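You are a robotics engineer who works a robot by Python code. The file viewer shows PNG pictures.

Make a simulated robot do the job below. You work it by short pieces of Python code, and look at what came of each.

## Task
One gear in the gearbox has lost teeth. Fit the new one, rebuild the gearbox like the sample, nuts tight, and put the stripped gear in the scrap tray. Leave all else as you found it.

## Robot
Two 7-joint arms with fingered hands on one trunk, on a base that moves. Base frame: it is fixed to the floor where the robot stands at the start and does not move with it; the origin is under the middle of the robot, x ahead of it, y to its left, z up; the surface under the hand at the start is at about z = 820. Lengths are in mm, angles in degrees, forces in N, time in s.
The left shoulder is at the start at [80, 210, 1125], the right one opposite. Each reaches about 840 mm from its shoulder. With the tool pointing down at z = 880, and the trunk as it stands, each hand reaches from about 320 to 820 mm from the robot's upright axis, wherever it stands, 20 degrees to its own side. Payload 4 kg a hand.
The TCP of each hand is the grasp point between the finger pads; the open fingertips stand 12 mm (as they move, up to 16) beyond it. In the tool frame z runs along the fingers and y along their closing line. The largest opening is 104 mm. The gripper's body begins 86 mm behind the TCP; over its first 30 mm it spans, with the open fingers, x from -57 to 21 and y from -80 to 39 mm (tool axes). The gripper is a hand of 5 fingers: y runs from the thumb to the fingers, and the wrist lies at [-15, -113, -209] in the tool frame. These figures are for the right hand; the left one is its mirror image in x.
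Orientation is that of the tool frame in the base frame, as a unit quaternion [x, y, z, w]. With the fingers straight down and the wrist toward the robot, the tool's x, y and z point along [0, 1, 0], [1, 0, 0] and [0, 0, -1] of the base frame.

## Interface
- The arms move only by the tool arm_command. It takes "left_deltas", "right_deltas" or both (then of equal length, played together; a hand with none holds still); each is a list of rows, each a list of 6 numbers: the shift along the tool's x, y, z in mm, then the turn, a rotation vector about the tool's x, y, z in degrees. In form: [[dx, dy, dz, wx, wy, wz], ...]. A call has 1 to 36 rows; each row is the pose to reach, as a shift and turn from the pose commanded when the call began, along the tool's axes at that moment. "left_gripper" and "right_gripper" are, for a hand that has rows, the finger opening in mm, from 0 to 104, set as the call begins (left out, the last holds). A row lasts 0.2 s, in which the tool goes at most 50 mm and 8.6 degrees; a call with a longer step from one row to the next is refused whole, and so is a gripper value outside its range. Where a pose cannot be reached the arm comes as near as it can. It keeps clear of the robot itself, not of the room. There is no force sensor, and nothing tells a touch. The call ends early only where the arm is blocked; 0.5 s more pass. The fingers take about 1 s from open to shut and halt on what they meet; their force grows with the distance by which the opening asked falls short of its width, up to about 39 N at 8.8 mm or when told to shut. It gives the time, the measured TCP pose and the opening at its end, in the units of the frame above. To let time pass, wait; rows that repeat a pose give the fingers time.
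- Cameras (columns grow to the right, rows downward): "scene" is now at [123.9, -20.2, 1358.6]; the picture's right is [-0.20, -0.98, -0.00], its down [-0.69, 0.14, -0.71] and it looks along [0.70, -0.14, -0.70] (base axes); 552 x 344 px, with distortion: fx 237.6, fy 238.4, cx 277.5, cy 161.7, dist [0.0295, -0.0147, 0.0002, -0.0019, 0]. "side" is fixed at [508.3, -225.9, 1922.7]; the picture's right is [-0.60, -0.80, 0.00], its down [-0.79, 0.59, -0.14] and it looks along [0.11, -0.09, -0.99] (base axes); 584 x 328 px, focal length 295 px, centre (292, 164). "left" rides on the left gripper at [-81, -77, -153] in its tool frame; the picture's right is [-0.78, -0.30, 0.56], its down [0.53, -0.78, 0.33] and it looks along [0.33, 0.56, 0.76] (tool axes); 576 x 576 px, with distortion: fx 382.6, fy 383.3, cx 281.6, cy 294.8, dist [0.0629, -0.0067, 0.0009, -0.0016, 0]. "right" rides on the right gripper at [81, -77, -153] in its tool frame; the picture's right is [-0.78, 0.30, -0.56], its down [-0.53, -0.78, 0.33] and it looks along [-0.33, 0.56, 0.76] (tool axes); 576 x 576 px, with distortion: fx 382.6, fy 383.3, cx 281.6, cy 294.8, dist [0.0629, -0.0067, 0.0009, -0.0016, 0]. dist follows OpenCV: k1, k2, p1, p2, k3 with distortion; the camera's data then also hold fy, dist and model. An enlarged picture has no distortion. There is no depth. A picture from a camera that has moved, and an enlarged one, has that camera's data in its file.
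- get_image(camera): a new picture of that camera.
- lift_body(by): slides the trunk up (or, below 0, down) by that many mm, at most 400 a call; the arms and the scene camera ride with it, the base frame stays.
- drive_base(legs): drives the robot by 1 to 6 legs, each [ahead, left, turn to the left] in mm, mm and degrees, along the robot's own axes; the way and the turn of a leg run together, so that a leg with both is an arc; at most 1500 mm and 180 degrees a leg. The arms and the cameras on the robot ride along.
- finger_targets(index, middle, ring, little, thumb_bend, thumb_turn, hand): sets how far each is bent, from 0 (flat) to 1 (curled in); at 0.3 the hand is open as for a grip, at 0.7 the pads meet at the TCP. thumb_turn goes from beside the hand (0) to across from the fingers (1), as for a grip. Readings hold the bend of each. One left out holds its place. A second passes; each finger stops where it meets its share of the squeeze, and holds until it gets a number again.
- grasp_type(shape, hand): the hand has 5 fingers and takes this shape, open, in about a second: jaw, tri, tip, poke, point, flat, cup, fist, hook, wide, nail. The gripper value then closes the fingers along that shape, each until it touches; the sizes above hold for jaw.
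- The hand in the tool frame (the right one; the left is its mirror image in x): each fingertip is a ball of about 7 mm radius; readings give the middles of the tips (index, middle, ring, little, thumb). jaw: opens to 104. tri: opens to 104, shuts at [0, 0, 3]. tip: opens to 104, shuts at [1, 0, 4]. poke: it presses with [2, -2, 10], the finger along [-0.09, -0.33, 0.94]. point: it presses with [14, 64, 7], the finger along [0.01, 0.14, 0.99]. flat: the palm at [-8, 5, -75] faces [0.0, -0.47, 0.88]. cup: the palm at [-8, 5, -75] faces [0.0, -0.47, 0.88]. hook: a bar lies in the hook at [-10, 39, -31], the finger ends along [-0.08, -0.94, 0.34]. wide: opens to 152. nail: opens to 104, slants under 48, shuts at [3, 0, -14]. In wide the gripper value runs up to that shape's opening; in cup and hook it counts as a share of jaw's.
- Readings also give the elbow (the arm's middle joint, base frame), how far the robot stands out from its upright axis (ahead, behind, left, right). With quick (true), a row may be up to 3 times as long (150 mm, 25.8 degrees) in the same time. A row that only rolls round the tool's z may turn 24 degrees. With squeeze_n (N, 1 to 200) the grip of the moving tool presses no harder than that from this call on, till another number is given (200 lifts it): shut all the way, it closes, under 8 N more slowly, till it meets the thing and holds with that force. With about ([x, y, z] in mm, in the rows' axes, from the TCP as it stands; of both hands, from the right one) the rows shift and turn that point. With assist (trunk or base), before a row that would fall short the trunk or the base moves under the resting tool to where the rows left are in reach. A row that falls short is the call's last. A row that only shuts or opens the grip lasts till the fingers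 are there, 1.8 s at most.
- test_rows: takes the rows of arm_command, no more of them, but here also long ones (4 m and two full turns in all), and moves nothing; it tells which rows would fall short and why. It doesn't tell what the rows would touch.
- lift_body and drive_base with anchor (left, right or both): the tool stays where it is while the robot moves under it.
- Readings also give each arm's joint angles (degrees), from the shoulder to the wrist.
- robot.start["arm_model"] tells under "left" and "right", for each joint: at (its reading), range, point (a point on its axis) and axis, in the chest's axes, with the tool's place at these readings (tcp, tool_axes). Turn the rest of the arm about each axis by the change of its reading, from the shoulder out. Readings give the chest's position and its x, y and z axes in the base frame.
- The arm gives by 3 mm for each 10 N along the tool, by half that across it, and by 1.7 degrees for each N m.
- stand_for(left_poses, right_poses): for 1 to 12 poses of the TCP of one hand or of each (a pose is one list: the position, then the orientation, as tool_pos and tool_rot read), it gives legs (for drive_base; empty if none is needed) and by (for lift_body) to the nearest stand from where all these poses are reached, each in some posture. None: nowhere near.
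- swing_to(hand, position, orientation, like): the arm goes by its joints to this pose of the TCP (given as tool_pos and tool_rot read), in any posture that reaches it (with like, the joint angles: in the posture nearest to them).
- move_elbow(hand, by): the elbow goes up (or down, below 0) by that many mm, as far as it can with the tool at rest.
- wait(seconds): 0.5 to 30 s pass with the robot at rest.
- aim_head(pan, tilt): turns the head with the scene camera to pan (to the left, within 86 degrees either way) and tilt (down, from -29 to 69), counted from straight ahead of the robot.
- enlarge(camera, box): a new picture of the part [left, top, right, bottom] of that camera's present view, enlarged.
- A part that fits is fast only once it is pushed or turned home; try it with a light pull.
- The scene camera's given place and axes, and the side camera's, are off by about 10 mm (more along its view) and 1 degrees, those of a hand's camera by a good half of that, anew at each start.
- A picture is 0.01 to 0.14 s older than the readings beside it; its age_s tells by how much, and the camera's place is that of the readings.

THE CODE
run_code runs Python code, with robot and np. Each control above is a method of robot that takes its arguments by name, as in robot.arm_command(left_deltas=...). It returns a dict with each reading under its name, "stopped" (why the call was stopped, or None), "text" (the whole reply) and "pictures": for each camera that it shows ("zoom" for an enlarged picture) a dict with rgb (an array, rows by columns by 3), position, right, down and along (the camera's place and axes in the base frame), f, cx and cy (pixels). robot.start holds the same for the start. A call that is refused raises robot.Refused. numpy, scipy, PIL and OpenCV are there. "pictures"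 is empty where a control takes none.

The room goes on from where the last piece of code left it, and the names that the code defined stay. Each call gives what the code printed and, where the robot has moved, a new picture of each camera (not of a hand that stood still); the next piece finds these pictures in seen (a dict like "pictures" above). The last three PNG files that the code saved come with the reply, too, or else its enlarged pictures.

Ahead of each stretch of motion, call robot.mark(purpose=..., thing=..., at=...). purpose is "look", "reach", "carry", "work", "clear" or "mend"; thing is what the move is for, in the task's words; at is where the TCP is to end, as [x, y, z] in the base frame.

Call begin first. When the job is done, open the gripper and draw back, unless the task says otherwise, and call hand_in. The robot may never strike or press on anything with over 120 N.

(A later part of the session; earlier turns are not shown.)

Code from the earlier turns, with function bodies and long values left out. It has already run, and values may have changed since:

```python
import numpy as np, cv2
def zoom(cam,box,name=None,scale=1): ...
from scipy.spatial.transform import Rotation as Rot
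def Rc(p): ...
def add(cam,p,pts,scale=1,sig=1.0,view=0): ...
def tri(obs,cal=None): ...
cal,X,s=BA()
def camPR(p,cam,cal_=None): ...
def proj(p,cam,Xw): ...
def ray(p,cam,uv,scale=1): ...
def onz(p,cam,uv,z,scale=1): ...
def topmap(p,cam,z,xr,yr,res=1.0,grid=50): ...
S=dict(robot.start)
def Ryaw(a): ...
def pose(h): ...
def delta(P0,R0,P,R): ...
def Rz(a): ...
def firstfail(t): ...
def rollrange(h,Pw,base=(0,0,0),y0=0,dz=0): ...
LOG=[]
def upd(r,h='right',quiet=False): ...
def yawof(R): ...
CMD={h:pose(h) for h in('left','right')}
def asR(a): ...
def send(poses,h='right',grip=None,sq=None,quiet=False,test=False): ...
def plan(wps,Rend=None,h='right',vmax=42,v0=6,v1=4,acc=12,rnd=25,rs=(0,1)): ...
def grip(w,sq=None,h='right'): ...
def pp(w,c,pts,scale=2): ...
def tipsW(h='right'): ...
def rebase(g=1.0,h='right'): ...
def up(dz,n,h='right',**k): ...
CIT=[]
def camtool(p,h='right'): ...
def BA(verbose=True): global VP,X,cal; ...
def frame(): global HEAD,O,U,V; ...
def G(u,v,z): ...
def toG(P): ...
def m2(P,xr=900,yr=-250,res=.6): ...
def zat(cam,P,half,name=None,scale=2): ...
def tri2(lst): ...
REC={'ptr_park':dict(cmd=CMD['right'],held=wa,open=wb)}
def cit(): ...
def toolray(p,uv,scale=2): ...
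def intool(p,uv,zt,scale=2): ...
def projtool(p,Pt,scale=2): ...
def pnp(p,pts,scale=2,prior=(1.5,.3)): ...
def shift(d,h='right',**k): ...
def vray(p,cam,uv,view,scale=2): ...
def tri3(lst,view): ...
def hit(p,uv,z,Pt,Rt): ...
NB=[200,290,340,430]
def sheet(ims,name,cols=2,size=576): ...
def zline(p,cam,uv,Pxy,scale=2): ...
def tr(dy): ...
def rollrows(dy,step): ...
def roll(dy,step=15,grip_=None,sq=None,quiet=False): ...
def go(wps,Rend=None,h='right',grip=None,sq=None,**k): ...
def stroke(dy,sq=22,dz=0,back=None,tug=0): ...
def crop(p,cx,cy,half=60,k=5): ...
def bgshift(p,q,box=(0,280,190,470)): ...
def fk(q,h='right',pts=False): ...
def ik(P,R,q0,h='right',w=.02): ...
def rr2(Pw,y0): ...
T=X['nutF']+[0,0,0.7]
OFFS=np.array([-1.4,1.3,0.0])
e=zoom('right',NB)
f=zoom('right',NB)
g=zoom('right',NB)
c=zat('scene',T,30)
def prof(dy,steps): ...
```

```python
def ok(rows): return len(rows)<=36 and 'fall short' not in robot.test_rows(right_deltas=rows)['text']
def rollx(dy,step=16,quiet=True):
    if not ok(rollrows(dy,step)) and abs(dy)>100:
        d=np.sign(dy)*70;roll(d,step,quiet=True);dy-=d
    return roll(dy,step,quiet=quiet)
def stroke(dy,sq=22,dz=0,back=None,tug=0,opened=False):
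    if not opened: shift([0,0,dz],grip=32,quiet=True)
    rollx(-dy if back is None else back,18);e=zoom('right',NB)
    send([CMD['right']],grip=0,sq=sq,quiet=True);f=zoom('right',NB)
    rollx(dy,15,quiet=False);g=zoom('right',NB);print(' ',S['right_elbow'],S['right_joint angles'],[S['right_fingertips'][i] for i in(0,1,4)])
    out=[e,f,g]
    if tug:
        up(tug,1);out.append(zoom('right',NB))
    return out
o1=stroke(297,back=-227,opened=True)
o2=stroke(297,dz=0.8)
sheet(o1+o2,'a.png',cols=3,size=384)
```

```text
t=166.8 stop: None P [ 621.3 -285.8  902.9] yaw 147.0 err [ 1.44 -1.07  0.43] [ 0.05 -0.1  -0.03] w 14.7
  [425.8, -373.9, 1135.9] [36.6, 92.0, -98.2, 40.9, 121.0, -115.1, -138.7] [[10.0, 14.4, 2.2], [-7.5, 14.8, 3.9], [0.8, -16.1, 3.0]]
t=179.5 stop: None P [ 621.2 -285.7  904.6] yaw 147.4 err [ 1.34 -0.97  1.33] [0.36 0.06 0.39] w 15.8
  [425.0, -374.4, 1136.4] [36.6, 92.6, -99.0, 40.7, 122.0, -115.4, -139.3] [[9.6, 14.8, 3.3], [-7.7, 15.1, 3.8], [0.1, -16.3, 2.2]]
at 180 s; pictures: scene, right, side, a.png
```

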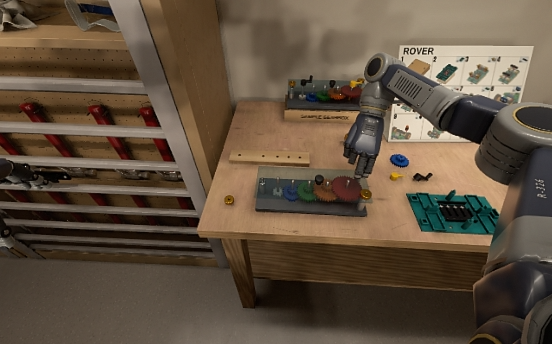

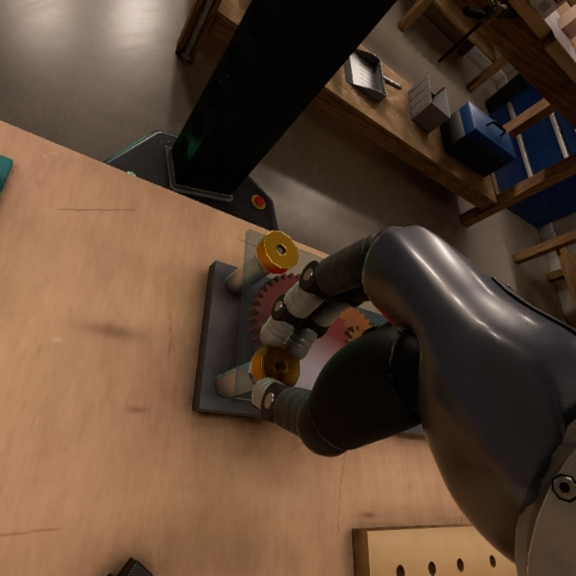

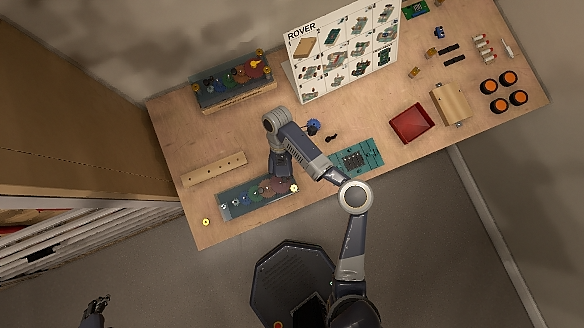

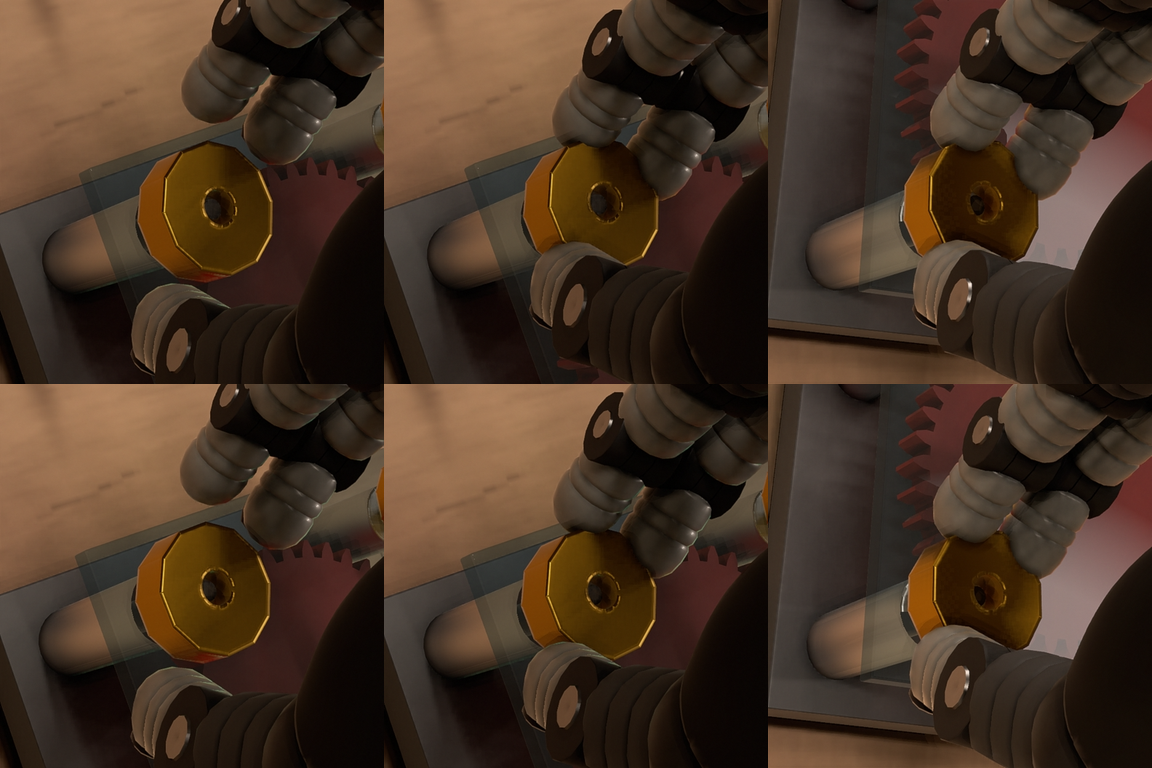

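```python
o3=stroke(297,dz=0.7)
o4=stroke(297,dz=0.7)
o5=stroke(297,dz=0.7,tug=2.5)
print('tug rise',LOG[-1]['right_tool_pos'][2]-LOG[-2]['right_tool_pos'][2],bgshift(o5[2],o5[3]))
sheet([o3[2],o4[2],o5[2],o5[3]],'a.png',cols=4,size=288)
sheet([crop(o4[2],330,307,48),crop(o5[2],330,307,48),crop(o5[3],330,307,48)],'b.png',cols=3,size=300)
```

```text
t=192.7 stop: None P [ 620.8 -286.5  904.9] yaw 146.9 err [ 0.94 -1.77  0.93] [ 0.05 -0.1  -0.13] w 16.9
  [423.5, -376.7, 1145.1] [36.5, 93.7, -101.2, 41.0, 124.2, -114.5, -139.3] [[8.7, 16.0, 1.9], [-9.9, 13.9, 3.4], [1.0, -15.0, 3.3]]
t=205.7 stop: None P [ 620.8 -288.5  904.2] yaw 147.1 err [ 0.94 -3.77 -0.47] [-0.04 -0.41  0.13] w 16.3
  [422.3, -374.8, 1139.6] [36.8, 94.1, -100.7, 41.2, 123.9, -114.9, -139.3] [[9.0, 14.7, 3.0], [-9.3, 16.9, 3.5], [-0.8, -15.2, 2.6]]
t=218.4 stop: None P [ 621.4 -285.6  904.2] yaw 146.9 err [ 1.54 -0.87 -1.17] [-0.05  0.1  -0.13] w 16.3
  [428.4, -374.1, 1139.1] [36.4, 93.5, -100.5, 40.7, 123.7, -115.0, -139.0] [[8.7, 15.1, 4.0], [-7.8, 12.9, 4.1], [-0.1, -16.2, 1.6]]
t=219.1 stop: None P [ 621.8 -286.4  907.4] yaw 147.0 err [ 1.94 -1.67 -0.47] [-0.05  0.1  -0.03] w 16.3
tug rise 3.199999999999932 (np.int64(-5), np.int64(2), 0.99)
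at 219 s; pictures: scene, right, side, a.png, b.png
```

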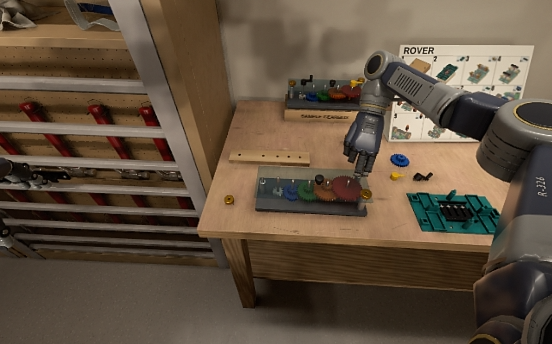

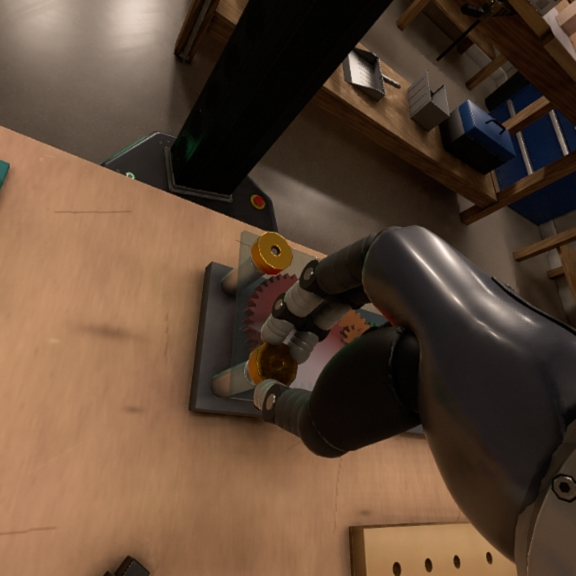

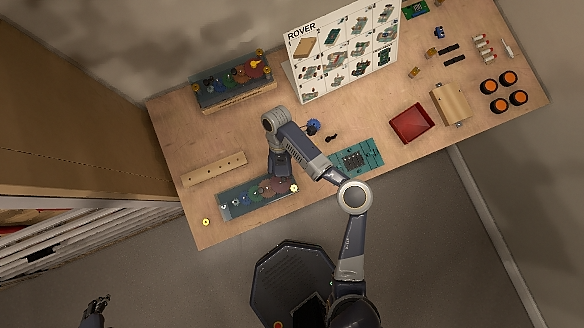

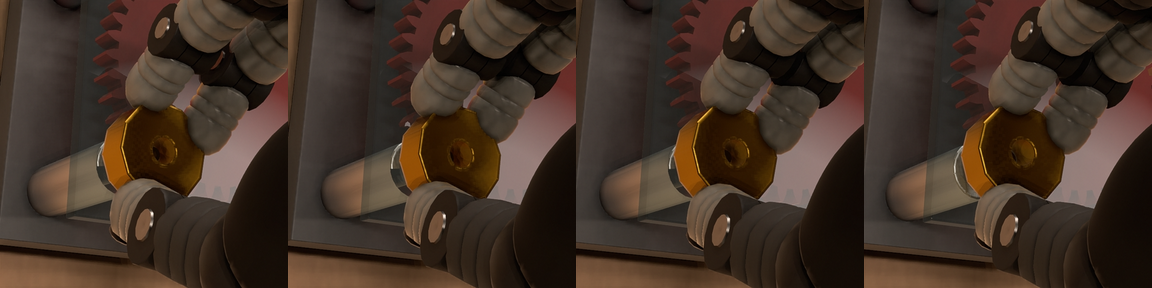

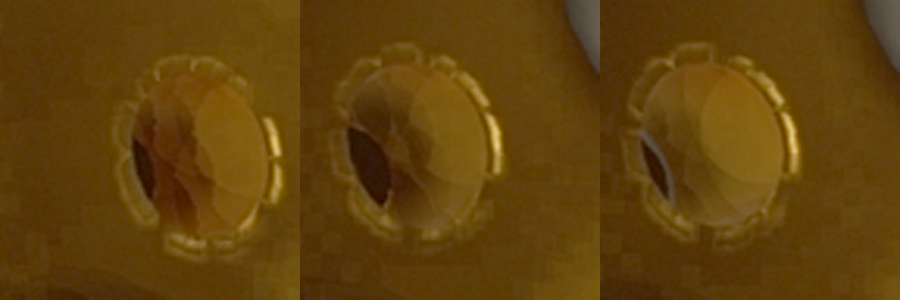

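```python
T=G(335,0,836.6)
robot.mark(purpose='carry',thing='far right nut',at=list(T))
P=CMD['right'][0]
ps=plan([P+[0,0,28],G(335,0,925),T],10,v0=4,v1=3,acc=8,rnd=14,rs=(.1,.85));t=send(ps,test=True);print(len(ps),t.split('\n')[0])
if 'fall short' in t:
    go([P+[0,0,28],G(300,15,930)],85,v0=4,v1=10,acc=8,rnd=14,rs=(.25,1))
    go([G(335,0,920),T],10,v0=10,v1=3,acc=8,rnd=20,rs=(0,.8))
else: send(ps)
print(S['right_elbow'],S['right_joint angles'],S['right_fingertips'])
wa=zoom('right',NB);print(camtool(wa)[0],CIT[-1][0])
c=zat('scene',T,30);sheet([wa,c],'a.png')
```

```text
22 right hand would fall short: row 18 (row 18: the arm would meet the robot's body; short by 9.0 mm and 8.0 degrees; another posture of the arm reaches the last pose; with assist the robot looks for a place from which the rows are in reach)
t=221.5 stop: None P [ 590.7 -326.8  930.3] yaw 84.8 err [3.17 0.25 0.3 ] [-0.01 -0.23 -0.16] w 16.2
t=225.3 stop: None P [ 565.3 -358.6  836.3] yaw 10.0 err [ 0.93 -1.32 -0.3 ] [ 0.01 -0.16 -0.02] w 15.8
[191.7, -397.6, 904.4] [86.7, 47.0, -67.1, 102.8, 56.2, -79.1, -11.9] [[10.0, 15.2, 3.4], [-8.9, 14.4, 4.3], [-24.8, -4.6, -65.5], [-37.4, -5.4, -70.9], [-1.0, -16.1, 1.8]]
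[ 565.33 -358.79  836.49] [  81.56  -76.7  -153.34]
at 225 s; pictures: scene, right, side, a.png
```

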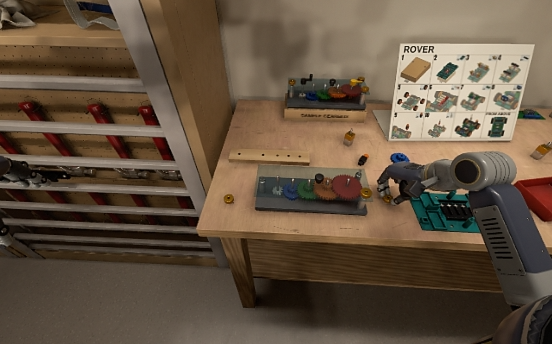

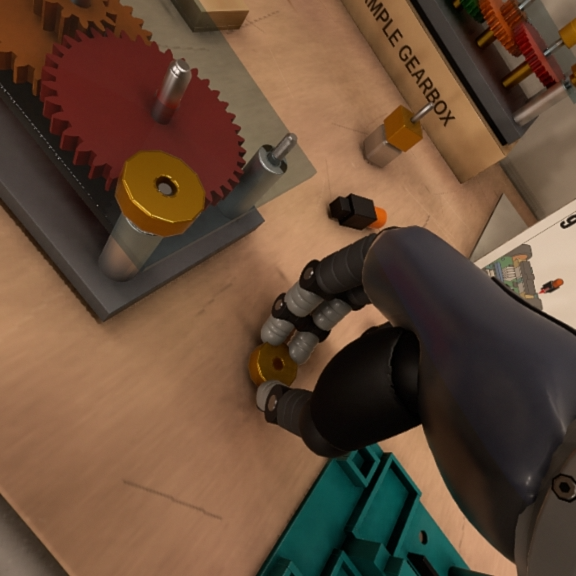

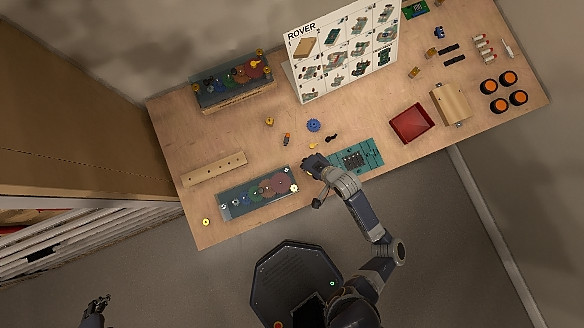

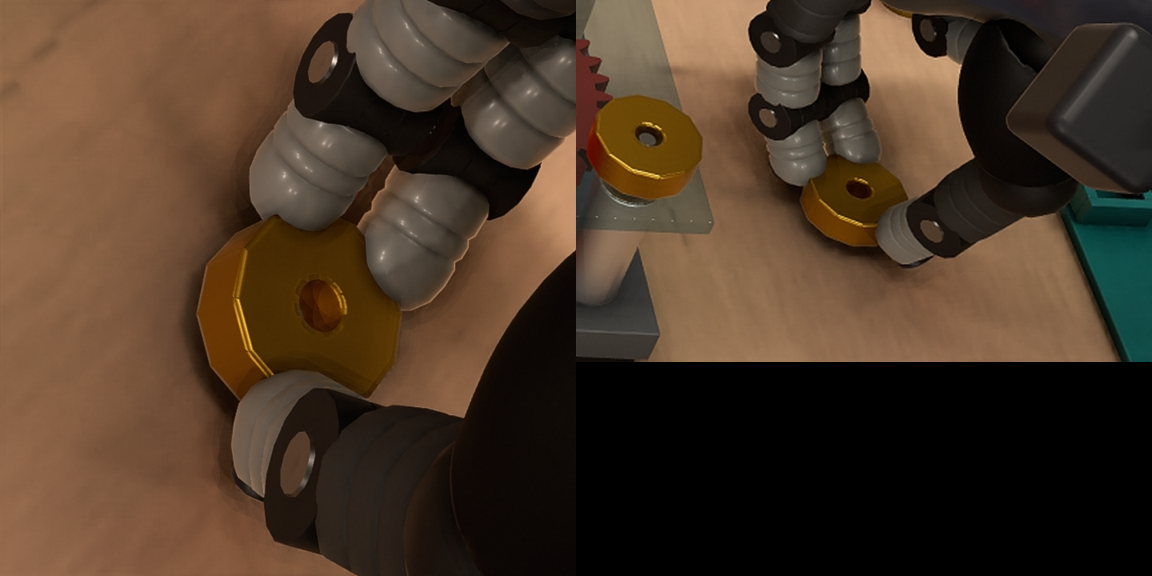

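```python
robot.mark(purpose='clear',thing='far right nut',at=list(G(335,0,920)))
shift([0,0,-0.4],grip=34)
wb=zoom('right',NB);REC['nutF_park']=dict(cmd=CMD['right'],open=wb,meas=pose('right'))
T=X['nutN']+[0,0,0.2]
robot.mark(purpose='reach',thing='near right nut',at=list(T))
P=CMD['right'][0]
go([P+[0,0,92],T+[0,0,27],T],-115,grip=32,rnd=25,rs=(.2,.88),acc=8)
print(S['right_elbow'],S['right_joint angles'])
e=zoom('right',NB);print(camtool(e)[0],CIT[-1][0])
c=zat('scene',T,30)
sheet([wb,e,c],'a.png',cols=3,size=384)
for st in (15,12): print(robot.test_rows(right_deltas=rollrows(250,st))['text'].split('\n')[0][:150])
```

```text
t=226.8 stop: None P [ 565.2 -358.3  835.9] yaw 10.1 err [ 0.83 -1.02 -0.3 ] [ 0.01 -0.16  0.14] w 35.6
t=234.2 stop: None P [ 552.5 -266.3  900.4] yaw -115.1 err [ 2.33  0.99 -0.92] [-0.02 -0.11 -0.07] w 31.0
[377.5, 22.5, 986.7] [-44.3, 66.5, 66.1, 92.0, -101.9, -100.6, 66.5]
[ 550.65 -266.41  901.73] [  80.58  -76.26 -154.01]
right hand would fall short: row 17, 18 (row 17: the arm would meet the robot's body; short by 0.0 mm and 5.0 degrees; another posture of the arm reac
right hand would fall short: row 21, 22 (row 21: the arm would meet the robot's body; short by 0.0 mm and 6.0 degrees; another posture of the arm reac
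at 234 s; pictures: scene, right, side, a.png
```

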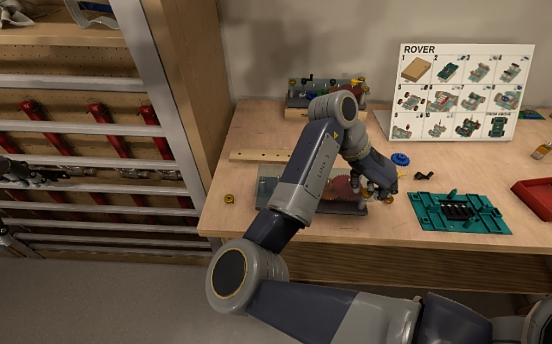

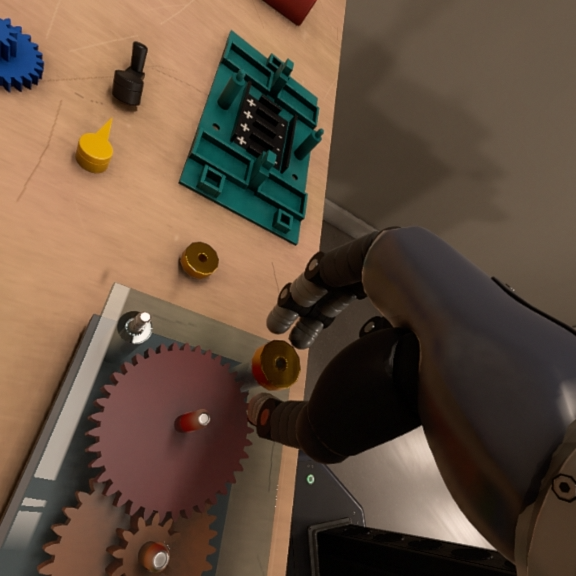

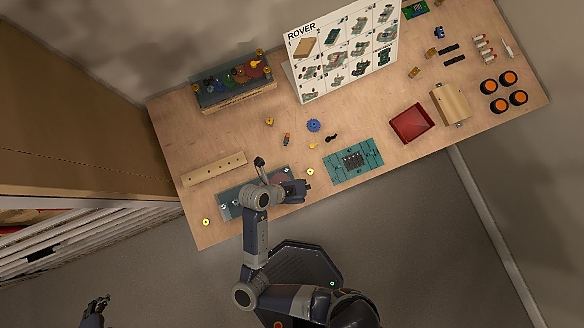

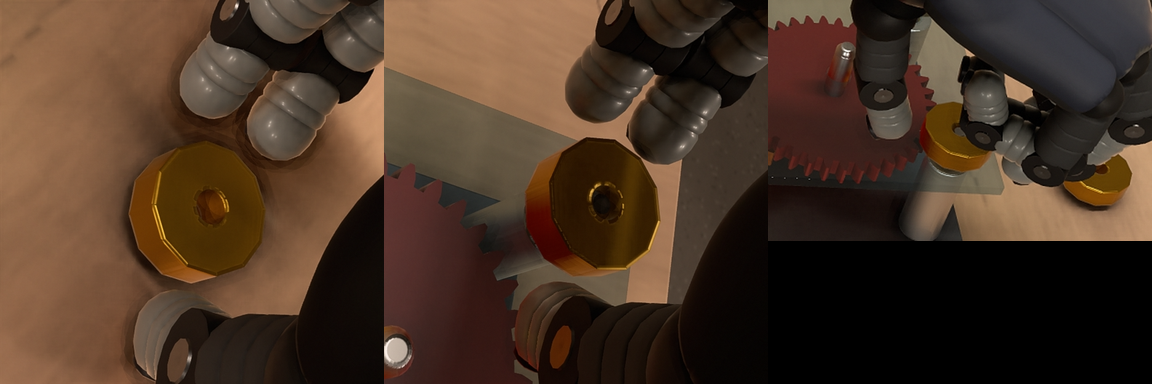

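```python
for d in (-30,-50,-70,200,215,230,240): print(d,robot.test_rows(right_deltas=rollrows(d,15))['text'].split('\n')[0][:150])
```

```text
-30 every row is in reach
-50 every row is in reach
-70 every row is in reach
200 every row is in reach
215 every row is in reach
230 every row is in reach
240 every row is in reach
at 234 s; pictures: scene, side
```

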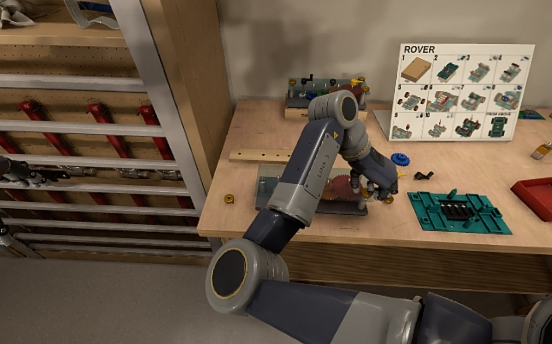

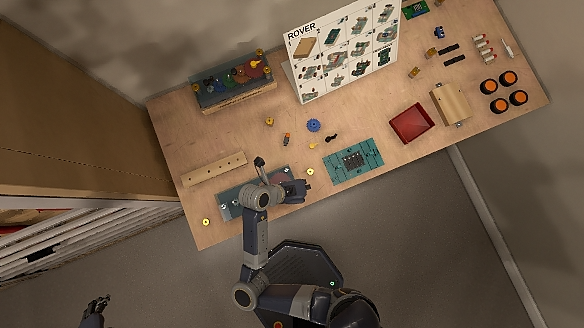

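```python
robot.mark(purpose='work',thing='near right nut',at=list(T))
grip(0,22);f=zoom('right',NB)
rollx(230,15,quiet=False);g=zoom('right',NB);print(S['right_elbow'],S['right_joint angles'])
print(robot.test_rows(right_deltas=rollrows(-295,18))['text'].split('\n')[0][:150])
o1=stroke(295,dz=0.6)
sheet([e,f,g]+o1,'a.png',cols=3,size=384)
```

```text
t=235.3 stop: None P [ 552.7 -266.8  900.6] yaw -115.1 err [ 2.53  0.49 -0.72] [ 0.    0.   -0.07] w 15.9
 tips [9.5, 15.0, 3.7] [-8.7, 16.4, 3.6] [0.4, -16.8, 1.7]
t=239.1 stop: None P [ 551.1 -269.2  901.2] yaw 114.8 err [ 0.93 -1.91 -0.12] [ 0.5  -0.12 -0.18] w 13.7
[475.5, -120.0, 1212.1] [-8.8, 107.1, 115.1, 74.3, -109.3, -108.9, -172.7]
every row is in reach
t=251.3 stop: None P [ 551.2 -270.1  902.3] yaw 115.0 err [ 1.03 -2.81  0.38] [-0.2  -0.16 -0.04] w 15.4
  [474.5, -119.1, 1216.5] [-8.6, 107.6, 116.2, 74.2, -110.4, -107.7, -172.3] [[8.9, 14.7, 4.1], [-10.2, 14.0, 3.1], [0.3, -15.0, 2.7]]
at 251 s; pictures: scene, right, side, a.png
```

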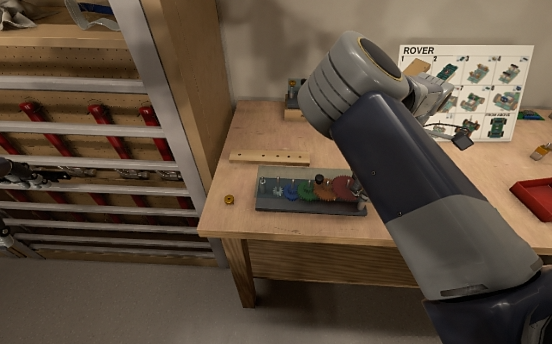

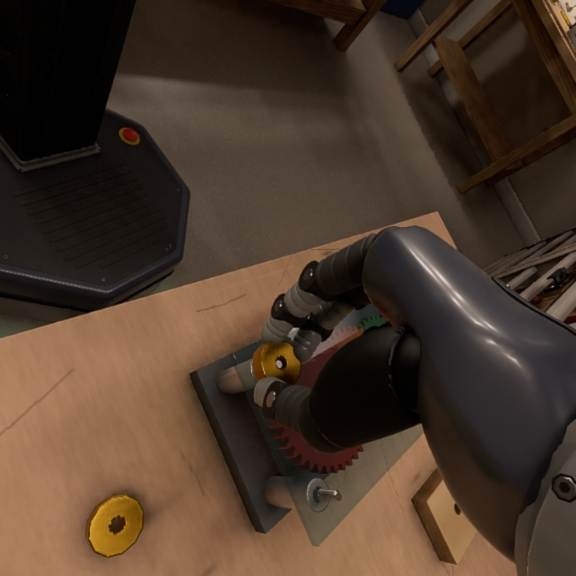

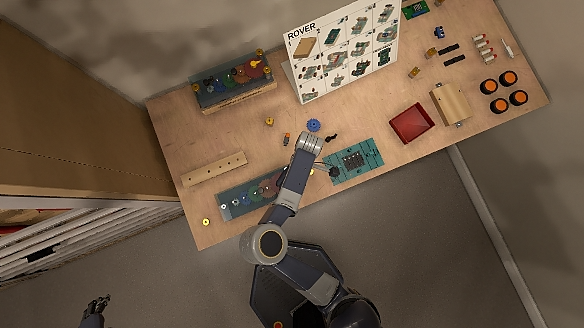

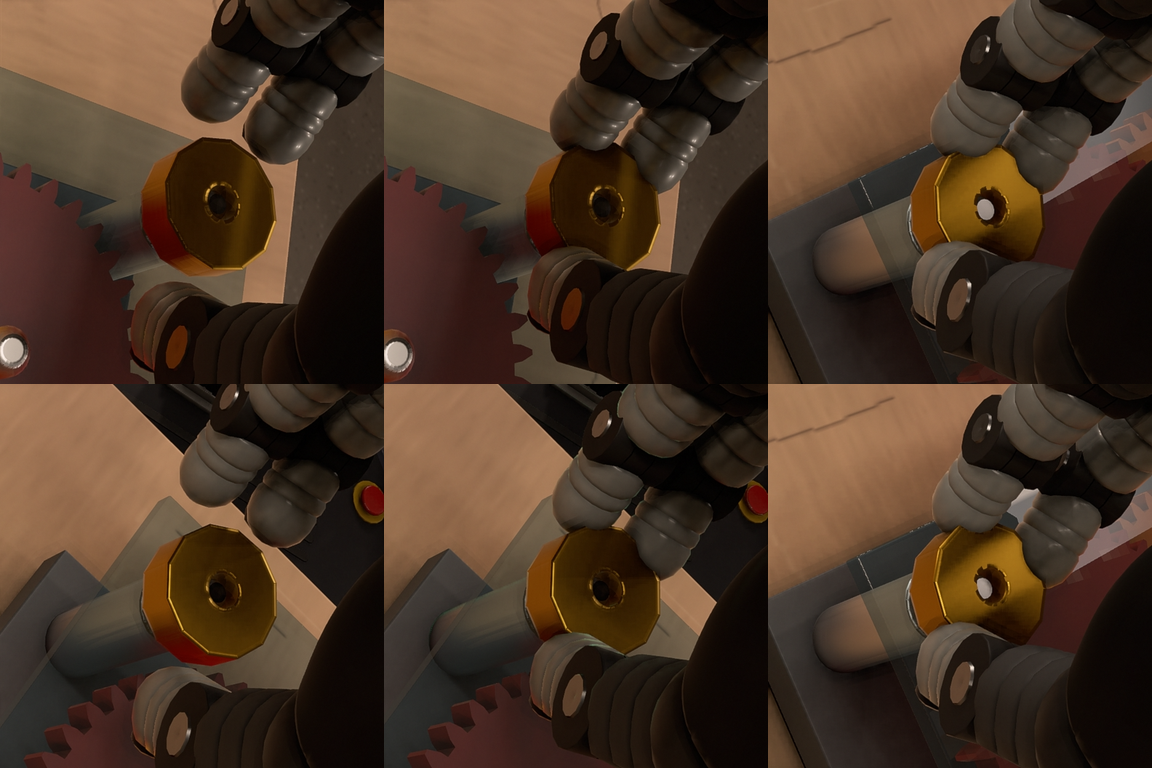

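```python
o2=stroke(295,dz=0.8,back=-302)
o3=stroke(295,dz=0.7)
o4=stroke(295,dz=0.7)
o5=stroke(298,dz=0.7,back=-295,tug=2.5)
print('tug rise',LOG[-1]['right_tool_pos'][2]-LOG[-2]['right_tool_pos'][2],bgshift(o5[2],o5[3]))
sheet([o3[2],o4[2],o5[2],o5[3]],'a.png',cols=4,size=288)
sheet([crop(o3[2],335,307,48),crop(o4[2],335,307,48),crop(o5[2],335,307,48),crop(o5[3],335,307,48)],'b.png',cols=4,size=288)
```

```text
t=263.5 stop: None P [ 551.  -267.9  904.4] yaw 107.6 err [ 0.83 -0.61  1.68] [ 0.26 -0.19 -0.39] w 16.4
  [472.1, -117.1, 1209.7] [-8.9, 107.3, 113.9, 76.8, -105.5, -108.5, -168.2] [[9.4, 13.6, 3.5], [-8.8, 14.0, 4.4], [1.6, -17.0, 2.3]]
t=275.2 stop: None P [ 553.5 -268.5  904. ] yaw 108.3 err [ 3.33 -1.21  0.58] [-0.08 -0.24  0.3 ] w 17.4
  [473.9, -116.8, 1212.9] [-9.1, 107.4, 113.6, 76.6, -105.9, -108.4, -168.6] [[8.7, 16.3, 2.7], [-8.6, 14.9, 2.6], [0.4, -14.9, 2.6]]
t=286.9 stop: None P [ 550.6 -269.6  904. ] yaw 107.7 err [ 0.43 -2.31 -0.12] [-0.08 -0.24 -0.28] w 17.2
  [472.7, -117.0, 1219.4] [-8.7, 107.9, 114.8, 77.0, -106.6, -107.4, -168.3] [[8.9, 14.8, 2.6], [-8.8, 15.2, 4.2], [-0.1, -15.9, 2.4]]
t=298.8 stop: None P [ 552.2 -268.2  904.6] yaw 111.2 err [ 2.03 -0.91 -0.22] [-0.09 -0.13  0.2 ] w 16.6
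  [473.7, -119.7, 1217.0] [-8.7, 107.9, 115.2, 75.5, -108.3, -108.0, -170.0] [[8.6, 15.1, 3.9], [-9.6, 13.1, 2.9], [1.0, -17.5, 2.1]]
t=299.9 stop: None P [ 551.1 -267.9  907.2] yaw 110.9 err [ 0.93 -0.61 -0.12] [ 0.04 -0.23 -0.13] w 16.8
tug rise 2.6000000000000227 (np.int64(-8), np.int64(7), 0.99)
at 300 s; pictures: scene, right, side, a.png, b.png
```

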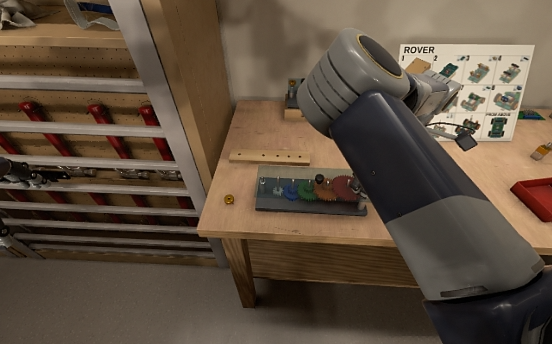

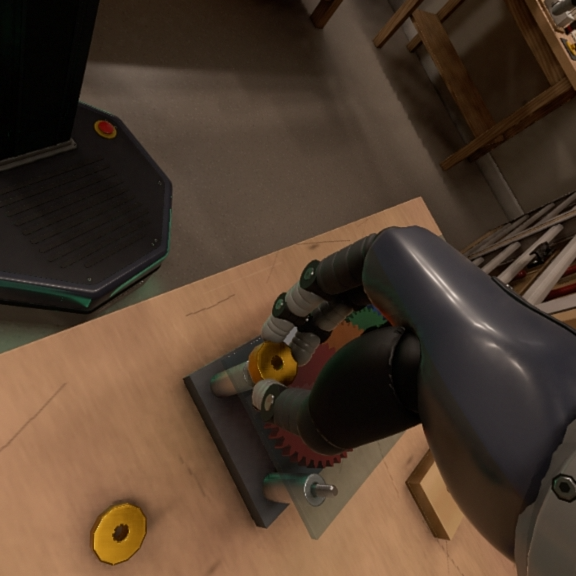

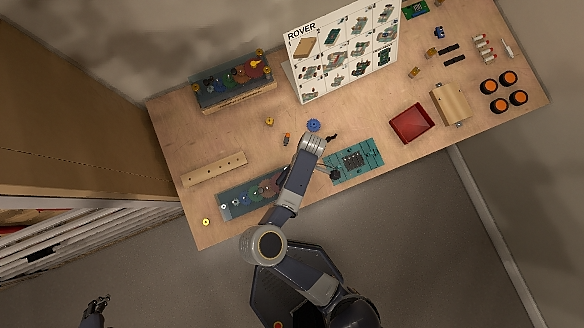

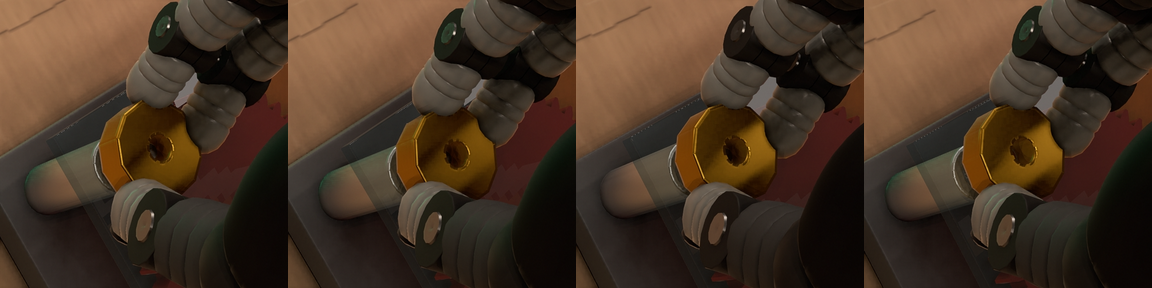

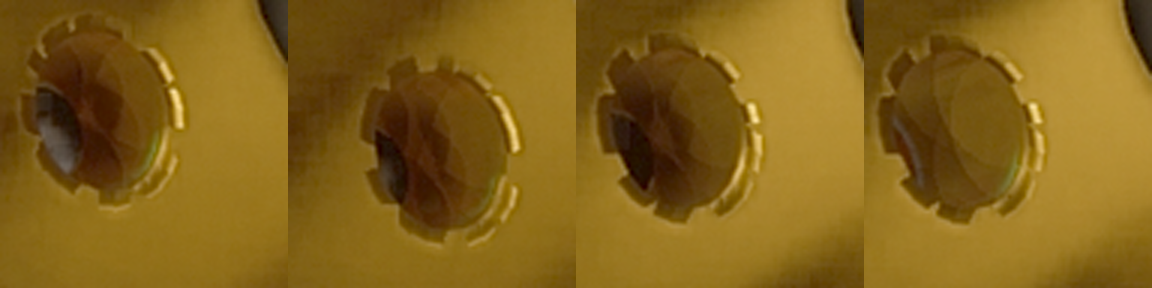

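```python
T=G(338,-55,836.3)
robot.mark(purpose='carry',thing='near right nut',at=list(T))
P=CMD['right'][0]
for yw in (20,50,75):
    ps=plan([P+[0,0,28],G(338,-55,925),T],yw,v0=4,v1=3,acc=8,rnd=14,rs=(.1,.85));t=send(ps,test=True);print(yw,len(ps),t.split('\n')[0])
```

```text
20 16 every row is in reach
50 12 every row is in reach
75 10 every row is in reach
at 300 s; pictures: scene, side
```

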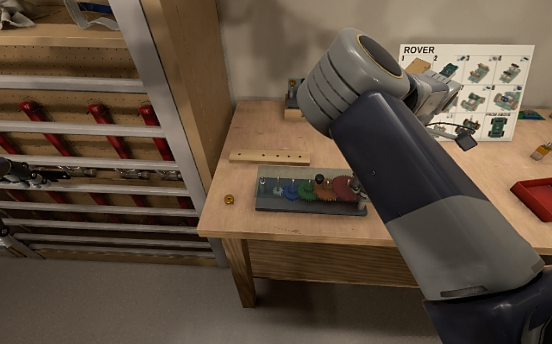

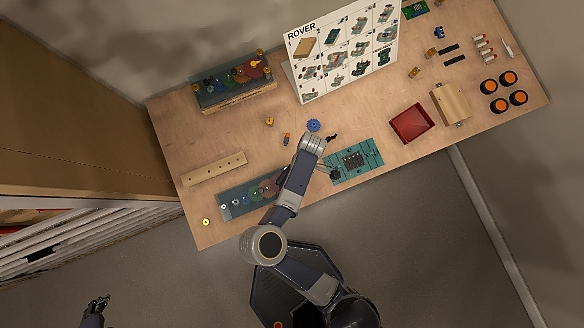

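```python
go([P+[0,0,28],G(338,-55,925),T],20,v0=4,v1=3,acc=8,rnd=14,rs=(.1,.85))
print(S['right_elbow'],S['right_joint angles'],S['right_fingertips'])
wa=zoom('right',NB);print(camtool(wa)[0],CIT[-1][0])
robot.mark(purpose='clear',thing='near right nut',at=list(T+[0,0,80]))
shift([0,0,-0.3],grip=34)
wb=zoom('right',NB);REC['nutN_park']=dict(cmd=CMD['right'],open=wb,meas=pose('right'))
sheet([wa,wb],'a.png',size=400)
```

```text
t=303.7 stop: None P [ 511.9 -346.5  837.5] yaw 20.0 err [1.57 0.14 1.2 ] [ 0.16  0.03 -0.05] w 16.6
[485.2, -153.7, 1201.7] [-1.7, 104.6, 117.7, 109.4, -65.1, -82.8, -132.8] [[8.6, 15.1, 3.9], [-9.4, 12.7, 3.3], [-26.7, -5.0, -65.6], [-37.3, -5.9, -69.8], [-0.2, -15.9, 4.4]]
[ 510.53 -347.14  837.21] [  82.16  -78.56 -152.41]
t=305.2 stop: None P [ 511.6 -346.9  837.3] yaw 20.0 err [ 1.27 -0.26  1.3 ] [ 0.16  0.03 -0.05] w 34.0
at 305 s; pictures: scene, right, side, a.png
```

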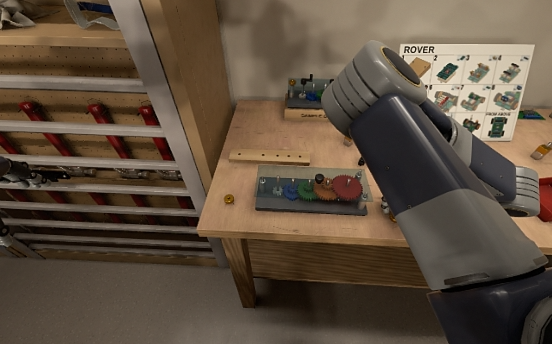

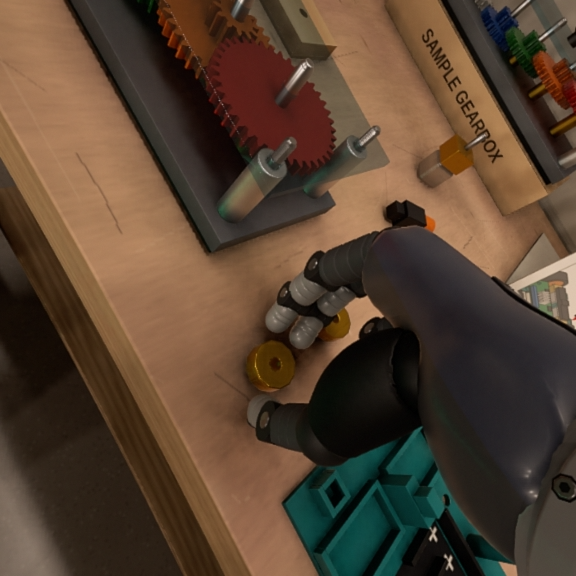

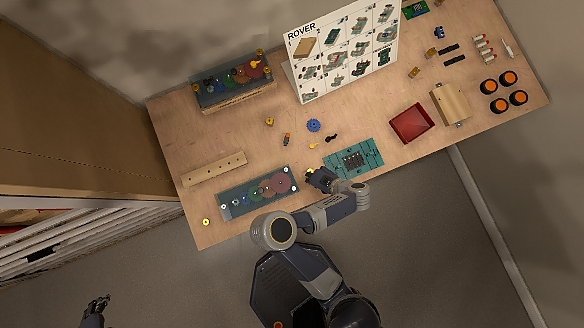

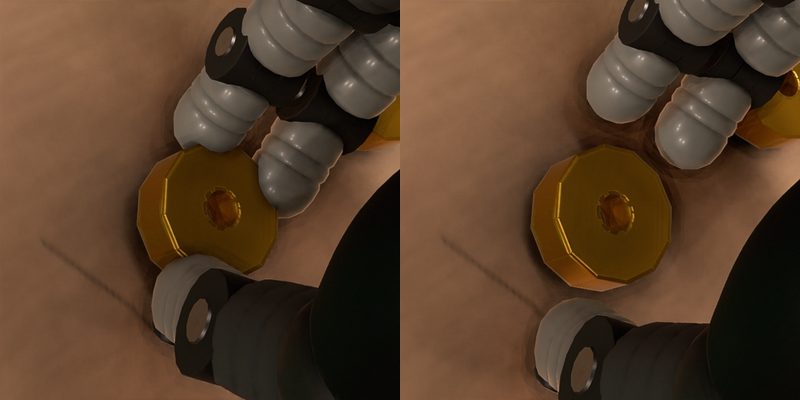

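```python
q0=np.array(S['right_joint angles'])
for pos,yaw in [(G(300,-30,960),0),(G(260,-10,960),-40),(G(300,-30,960),-60)]:
    qa,e=ik(pos,Ryaw(yaw),q0);print(qa,round(e,2))
    for like in ([31.5,45,-2,104,21,-113,-15],[20,55,0,104,0,-113,0],[45,70,-50,100,50,-100,30]):
        qb,e=ik(G(142,0,960),Ryaw(-14),np.array(like,float))
        Ps=np.array([fk(qa+f*(qb-qa))[0] for f in np.linspace(0,1,11)]);print('   ',qb,Ps.min(0),Ps.max(0))
```

```text
[-25.95 118.12  95.16 115.79 -75.44 -74.48 -96.04] 0.01
    [  33.51   57.31  -46.55  110.96   26.61 -115.     43.56] [ 537.04 -474.03  959.99] [ 660.72 -170.23 1314.93]
    [  33.51   57.3   -46.55  110.97   26.61 -115.     43.56] [ 537.04 -474.03  959.98] [ 660.72 -170.22 1314.92]
    [  40.48   65.05  -56.72  110.96   36.88 -109.82   52.63] [ 523.07 -485.45  959.99] [ 663.46 -170.22 1378.11]
[-49.81  99.66  83.69 115.05 -83.4  -58.85 -30.85] 0.03
    [  33.51   57.31  -46.55  110.96   26.61 -115.     43.56] [ 573.14 -376.16  959.99] [ 676.61 -169.7  1304.53]
    [  33.51   57.3   -46.55  110.97   26.61 -115.     43.56] [ 573.14 -376.16  959.98] [ 676.61 -169.7  1304.53]
    [  40.48   65.05  -56.72  110.96   36.88 -109.82   52.63] [ 573.14 -383.5   960.  ] [ 677.52 -154.32 1367.06]
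[-47.23  89.27  77.06 115.4  -89.18 -65.52  -9.36] 0.03
    [  33.51   57.31  -46.55  110.96   26.61 -115.     43.56] [ 543.91 -372.19  959.99] [ 676.4  -170.23 1265.69]
    [  33.51   57.3   -46.55  110.97   26.61 -115.     43.56] [ 543.91 -372.19  959.98] [ 676.4  -170.22 1265.68]
    [  40.48   65.05  -56.72  110.96   36.88 -109.82   52.63] [ 543.91 -379.53  960.  ] [ 679.37 -156.47 1326.6 ]
at 305 s; pictures: none, as the robot has not moved
```

```python
robot.mark(purpose='reach',thing='gearbox cover, by its knob',at=list(X['knob']))
P=CMD['right'][0]
go([P+[0,0,95],G(295,-25,975)],-10,rnd=40,v1=15,rs=(.2,1))
def swing(P,yaw,like):
    Pc=np.array(P)-OFFS
    r=robot.swing_to(hand='right',position=[float(x) for x in Pc],orientation=[float(x) for x in Rot.from_matrix(asR(yaw)).as_quat()],like=like)
    CMD['right']=(np.array(P),asR(yaw));upd(r);print(S['right_elbow'],S['right_joint angles'],S['chest position'])
swing(G(142,-0.4,965),HEAD,[33.5,57.3,-46.5,111,26.6,-113,43.6])
w1=zoom('right',[0,200,330,530],'b.png',2);print(camtool(w1)[0],CIT[-1][0]);pp(w1,'right',X)
w3=zoom('scene',[250,160,375,220],'c.png',2);pp(w3,'scene',X)
```

```text
t=307.9 stop: None P [ 551.3 -312.5  975. ] yaw -9.8 err [ 1.31 -0.15  0.  ] [0.09 0.07 0.18] w 34.0
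t=313.1 stop: None P [ 612.7 -170.4  965.1] yaw -14.1 err [ 1.2  -0.28  0.1 ] [0.   0.   0.19] w 34.1
[386.9, -383.7, 1012.8] [43.3, 71.6, -61.5, 111.0, 43.6, -106.8, 58.1] [118.6, 31.0, 1114.9]
[ 612.39 -170.7   964.46] [  81.85  -77.4  -152.  ]
right {'crank': [238.0, 351.0], 'h4': [624.0, 54.0], 'h5': [738.0, 133.0], 'handle': [421.0, 400.0], 'knob': [793.0, 658.0], 'ptr': [1102.0, 826.0], 'rkB': [772.0, 287.0], 'rkF': [860.0, 135.0], 'rkT': [796.0, 265.0], 'sB': [441.0, 498.0], 'sG': [652.0, 613.0], 'sO': [859.0, 723.0], 'sR': [1084.0, 831.0]}
scene {'bNR': [1041.0, 546.0], 'cFL': [75.0, 124.0], 'cFR': [1011.0, 161.0], 'crank': [249.0, 209.0], 'h2': [116.0, 36.0], 'h3': [243.0, 41.0], 'h4': [342.0, 45.0], 'h5': [441.0, 49.0], 'handle': [341.0, 170.0], 'knob': [615.0, 226.0], 'nutF': [979.0, 166.0], 'nutL': [108.0, 222.0], 'nutN': [1032.0, 362.0], 'ptr': [880.0, 236.0], 'rkB': [525.0, 133.0], 'rkF': [524.0, 6.0], 'rkT': [529.0, 102.0], 'sB': [382.0, 249.0], 'sG': [529.0, 256.0], 'sO': [691.0, 263.0], 'sR': [878.0, 252.0]}
at 313 s; pictures: scene, right, side, b.png, c.png
```

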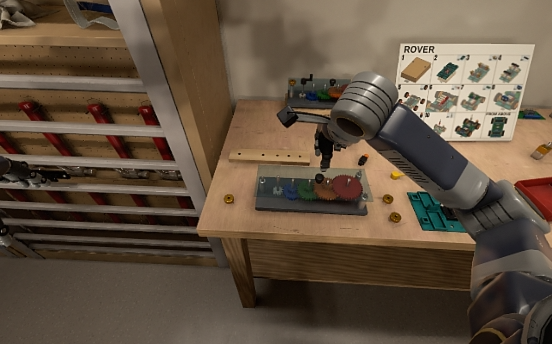

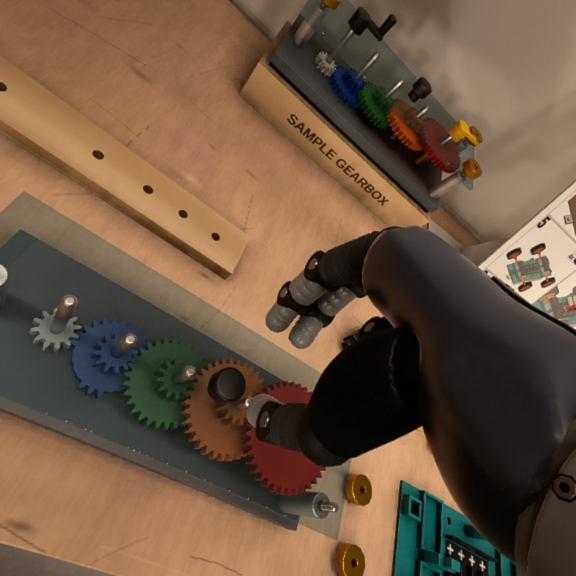

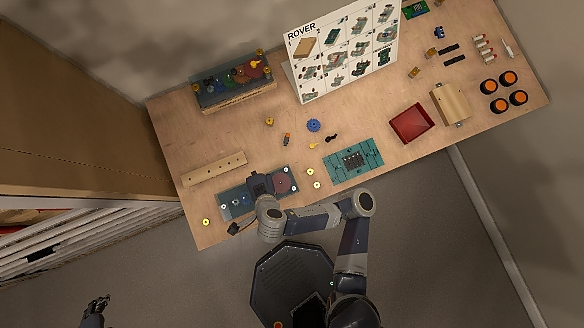

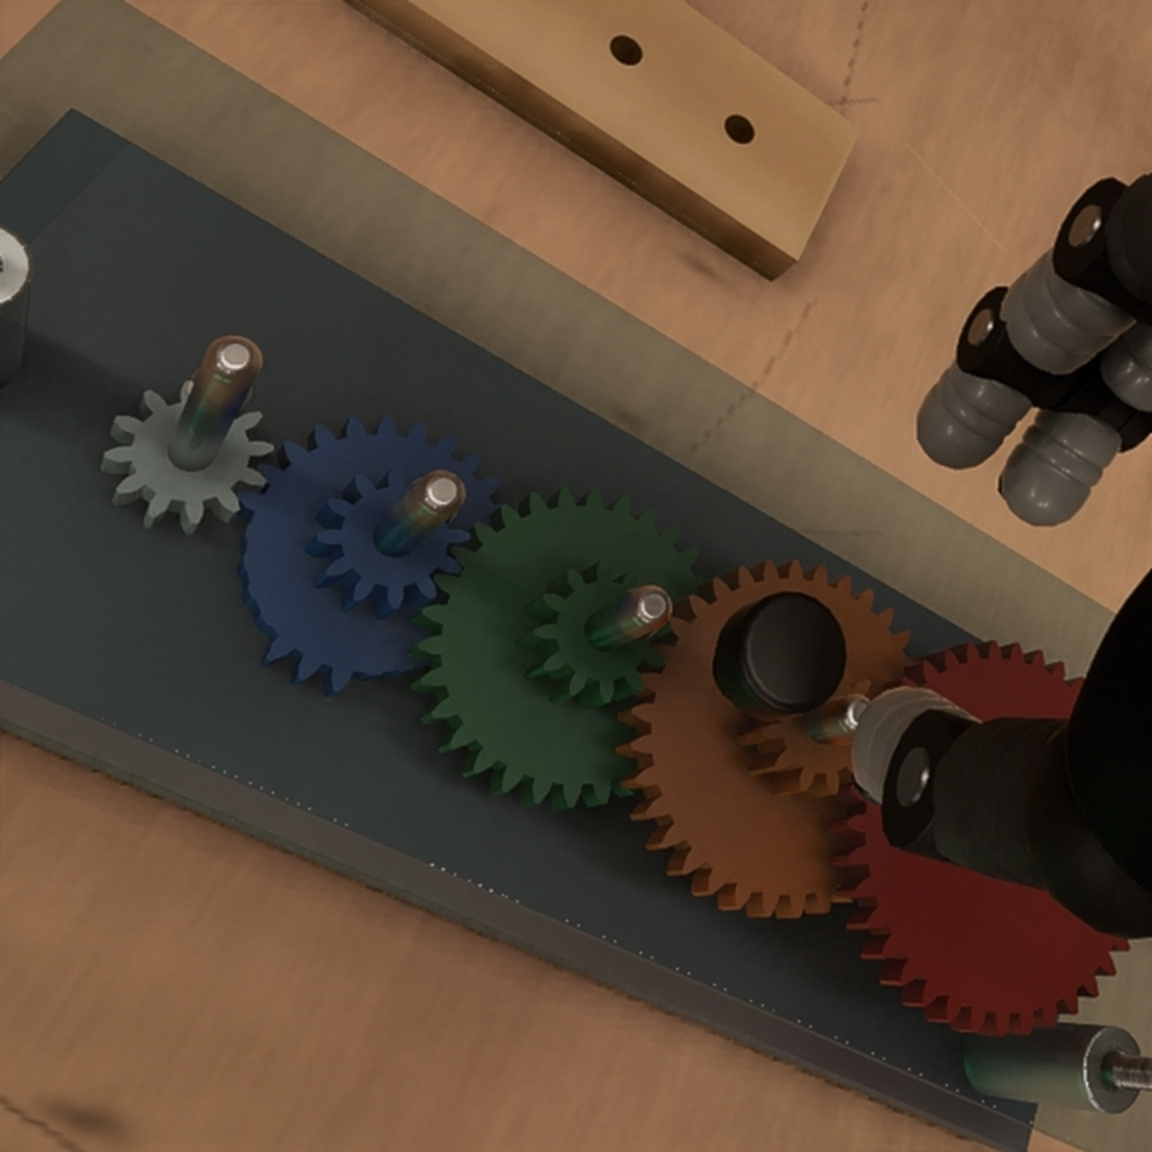

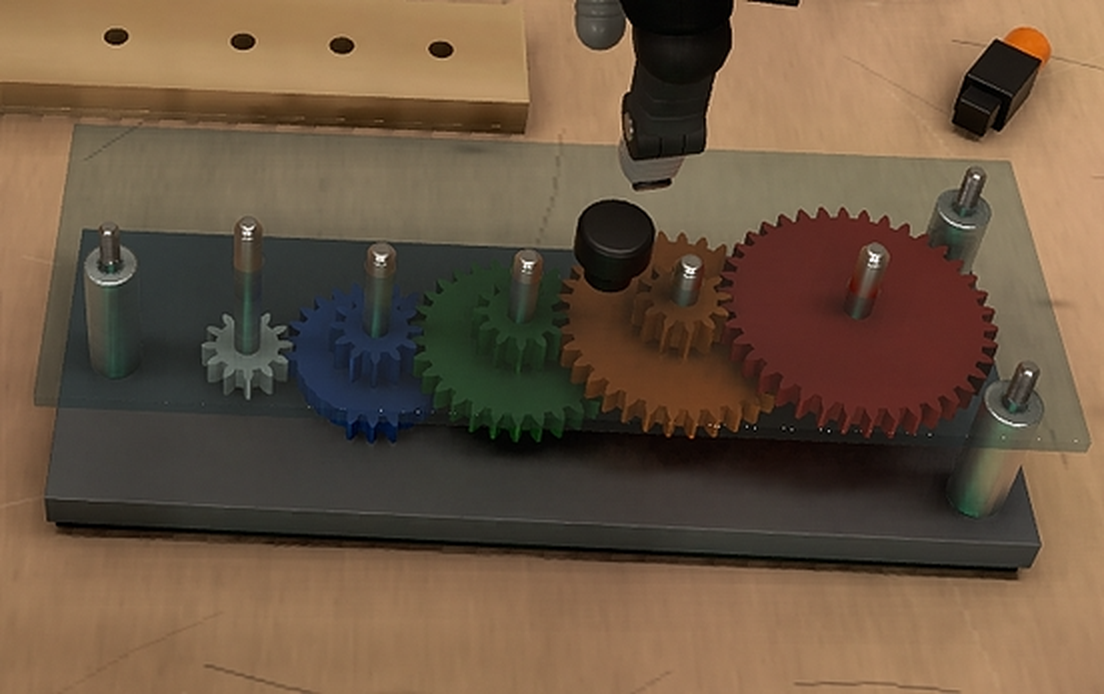

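```python
REC['cover_in_place']=dict(scene=w3,right=w1)
for n,k,uv in [('stL','nutL',(109,229)),('stF','nutF',(976,172)),('stN','nutN',(1028,368))]: print(n,zline(w3,'scene',np.array(uv),X[k]))
print('sI',zline(w3,'scene',np.array((248,223)),G(39.9,0,0)))
Pt,Rt=pnp(w1,dict(sB=(441,491),sG=(653,606),knob=(794,651),h4=(625,49),h5=(739,128)))
T=X['knob']+[0,0,-0.8]
go([T],vmax=16,acc=8,v1=3)
w1=zoom('right',[0,200,330,530],'b.png',2);print(camtool(w1)[0],CIT[-1][0]);pp(w1,'right',X)
e=zoom('right',NB,'a.png')
```

```text
stL (np.float64(898.22), array([-0.1,  0. ]))
stF (np.float64(898.66), array([0.7, 0.2]))
stN (np.float64(898.17), array([1. , 0.4]))
sI (np.float64(903.27), array([0.9, 0. ]))
pnp TCP [ 611.29 -170.85  964.51] rot [-0.01  0.06 -0.03] resid px 0.8454614825560611 vs CMD [-0.21 -0.73 -0.49]
t=314.5 stop: None P [ 613.1 -172.3  908.8] yaw -14.1 err [ 1.69 -2.12  0.52] [0.   0.   0.19] w 34.1
[ 613.21 -171.84  908.59] [  82.65  -77.09 -152.5 ]
right {'crank': [296.0, 200.0], 'h5': [836.0, 25.0], 'handle': [530.0, 259.0], 'knob': [963.0, 601.0], 'rkB': [872.0, 202.0], 'rkF': [966.0, 35.0], 'rkT': [903.0, 175.0], 'sB': [538.0, 400.0], 'sG': [788.0, 547.0], 'sO': [1027.0, 683.0]}
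at 315 s; pictures: scene, right, side, b.png, a.png
```

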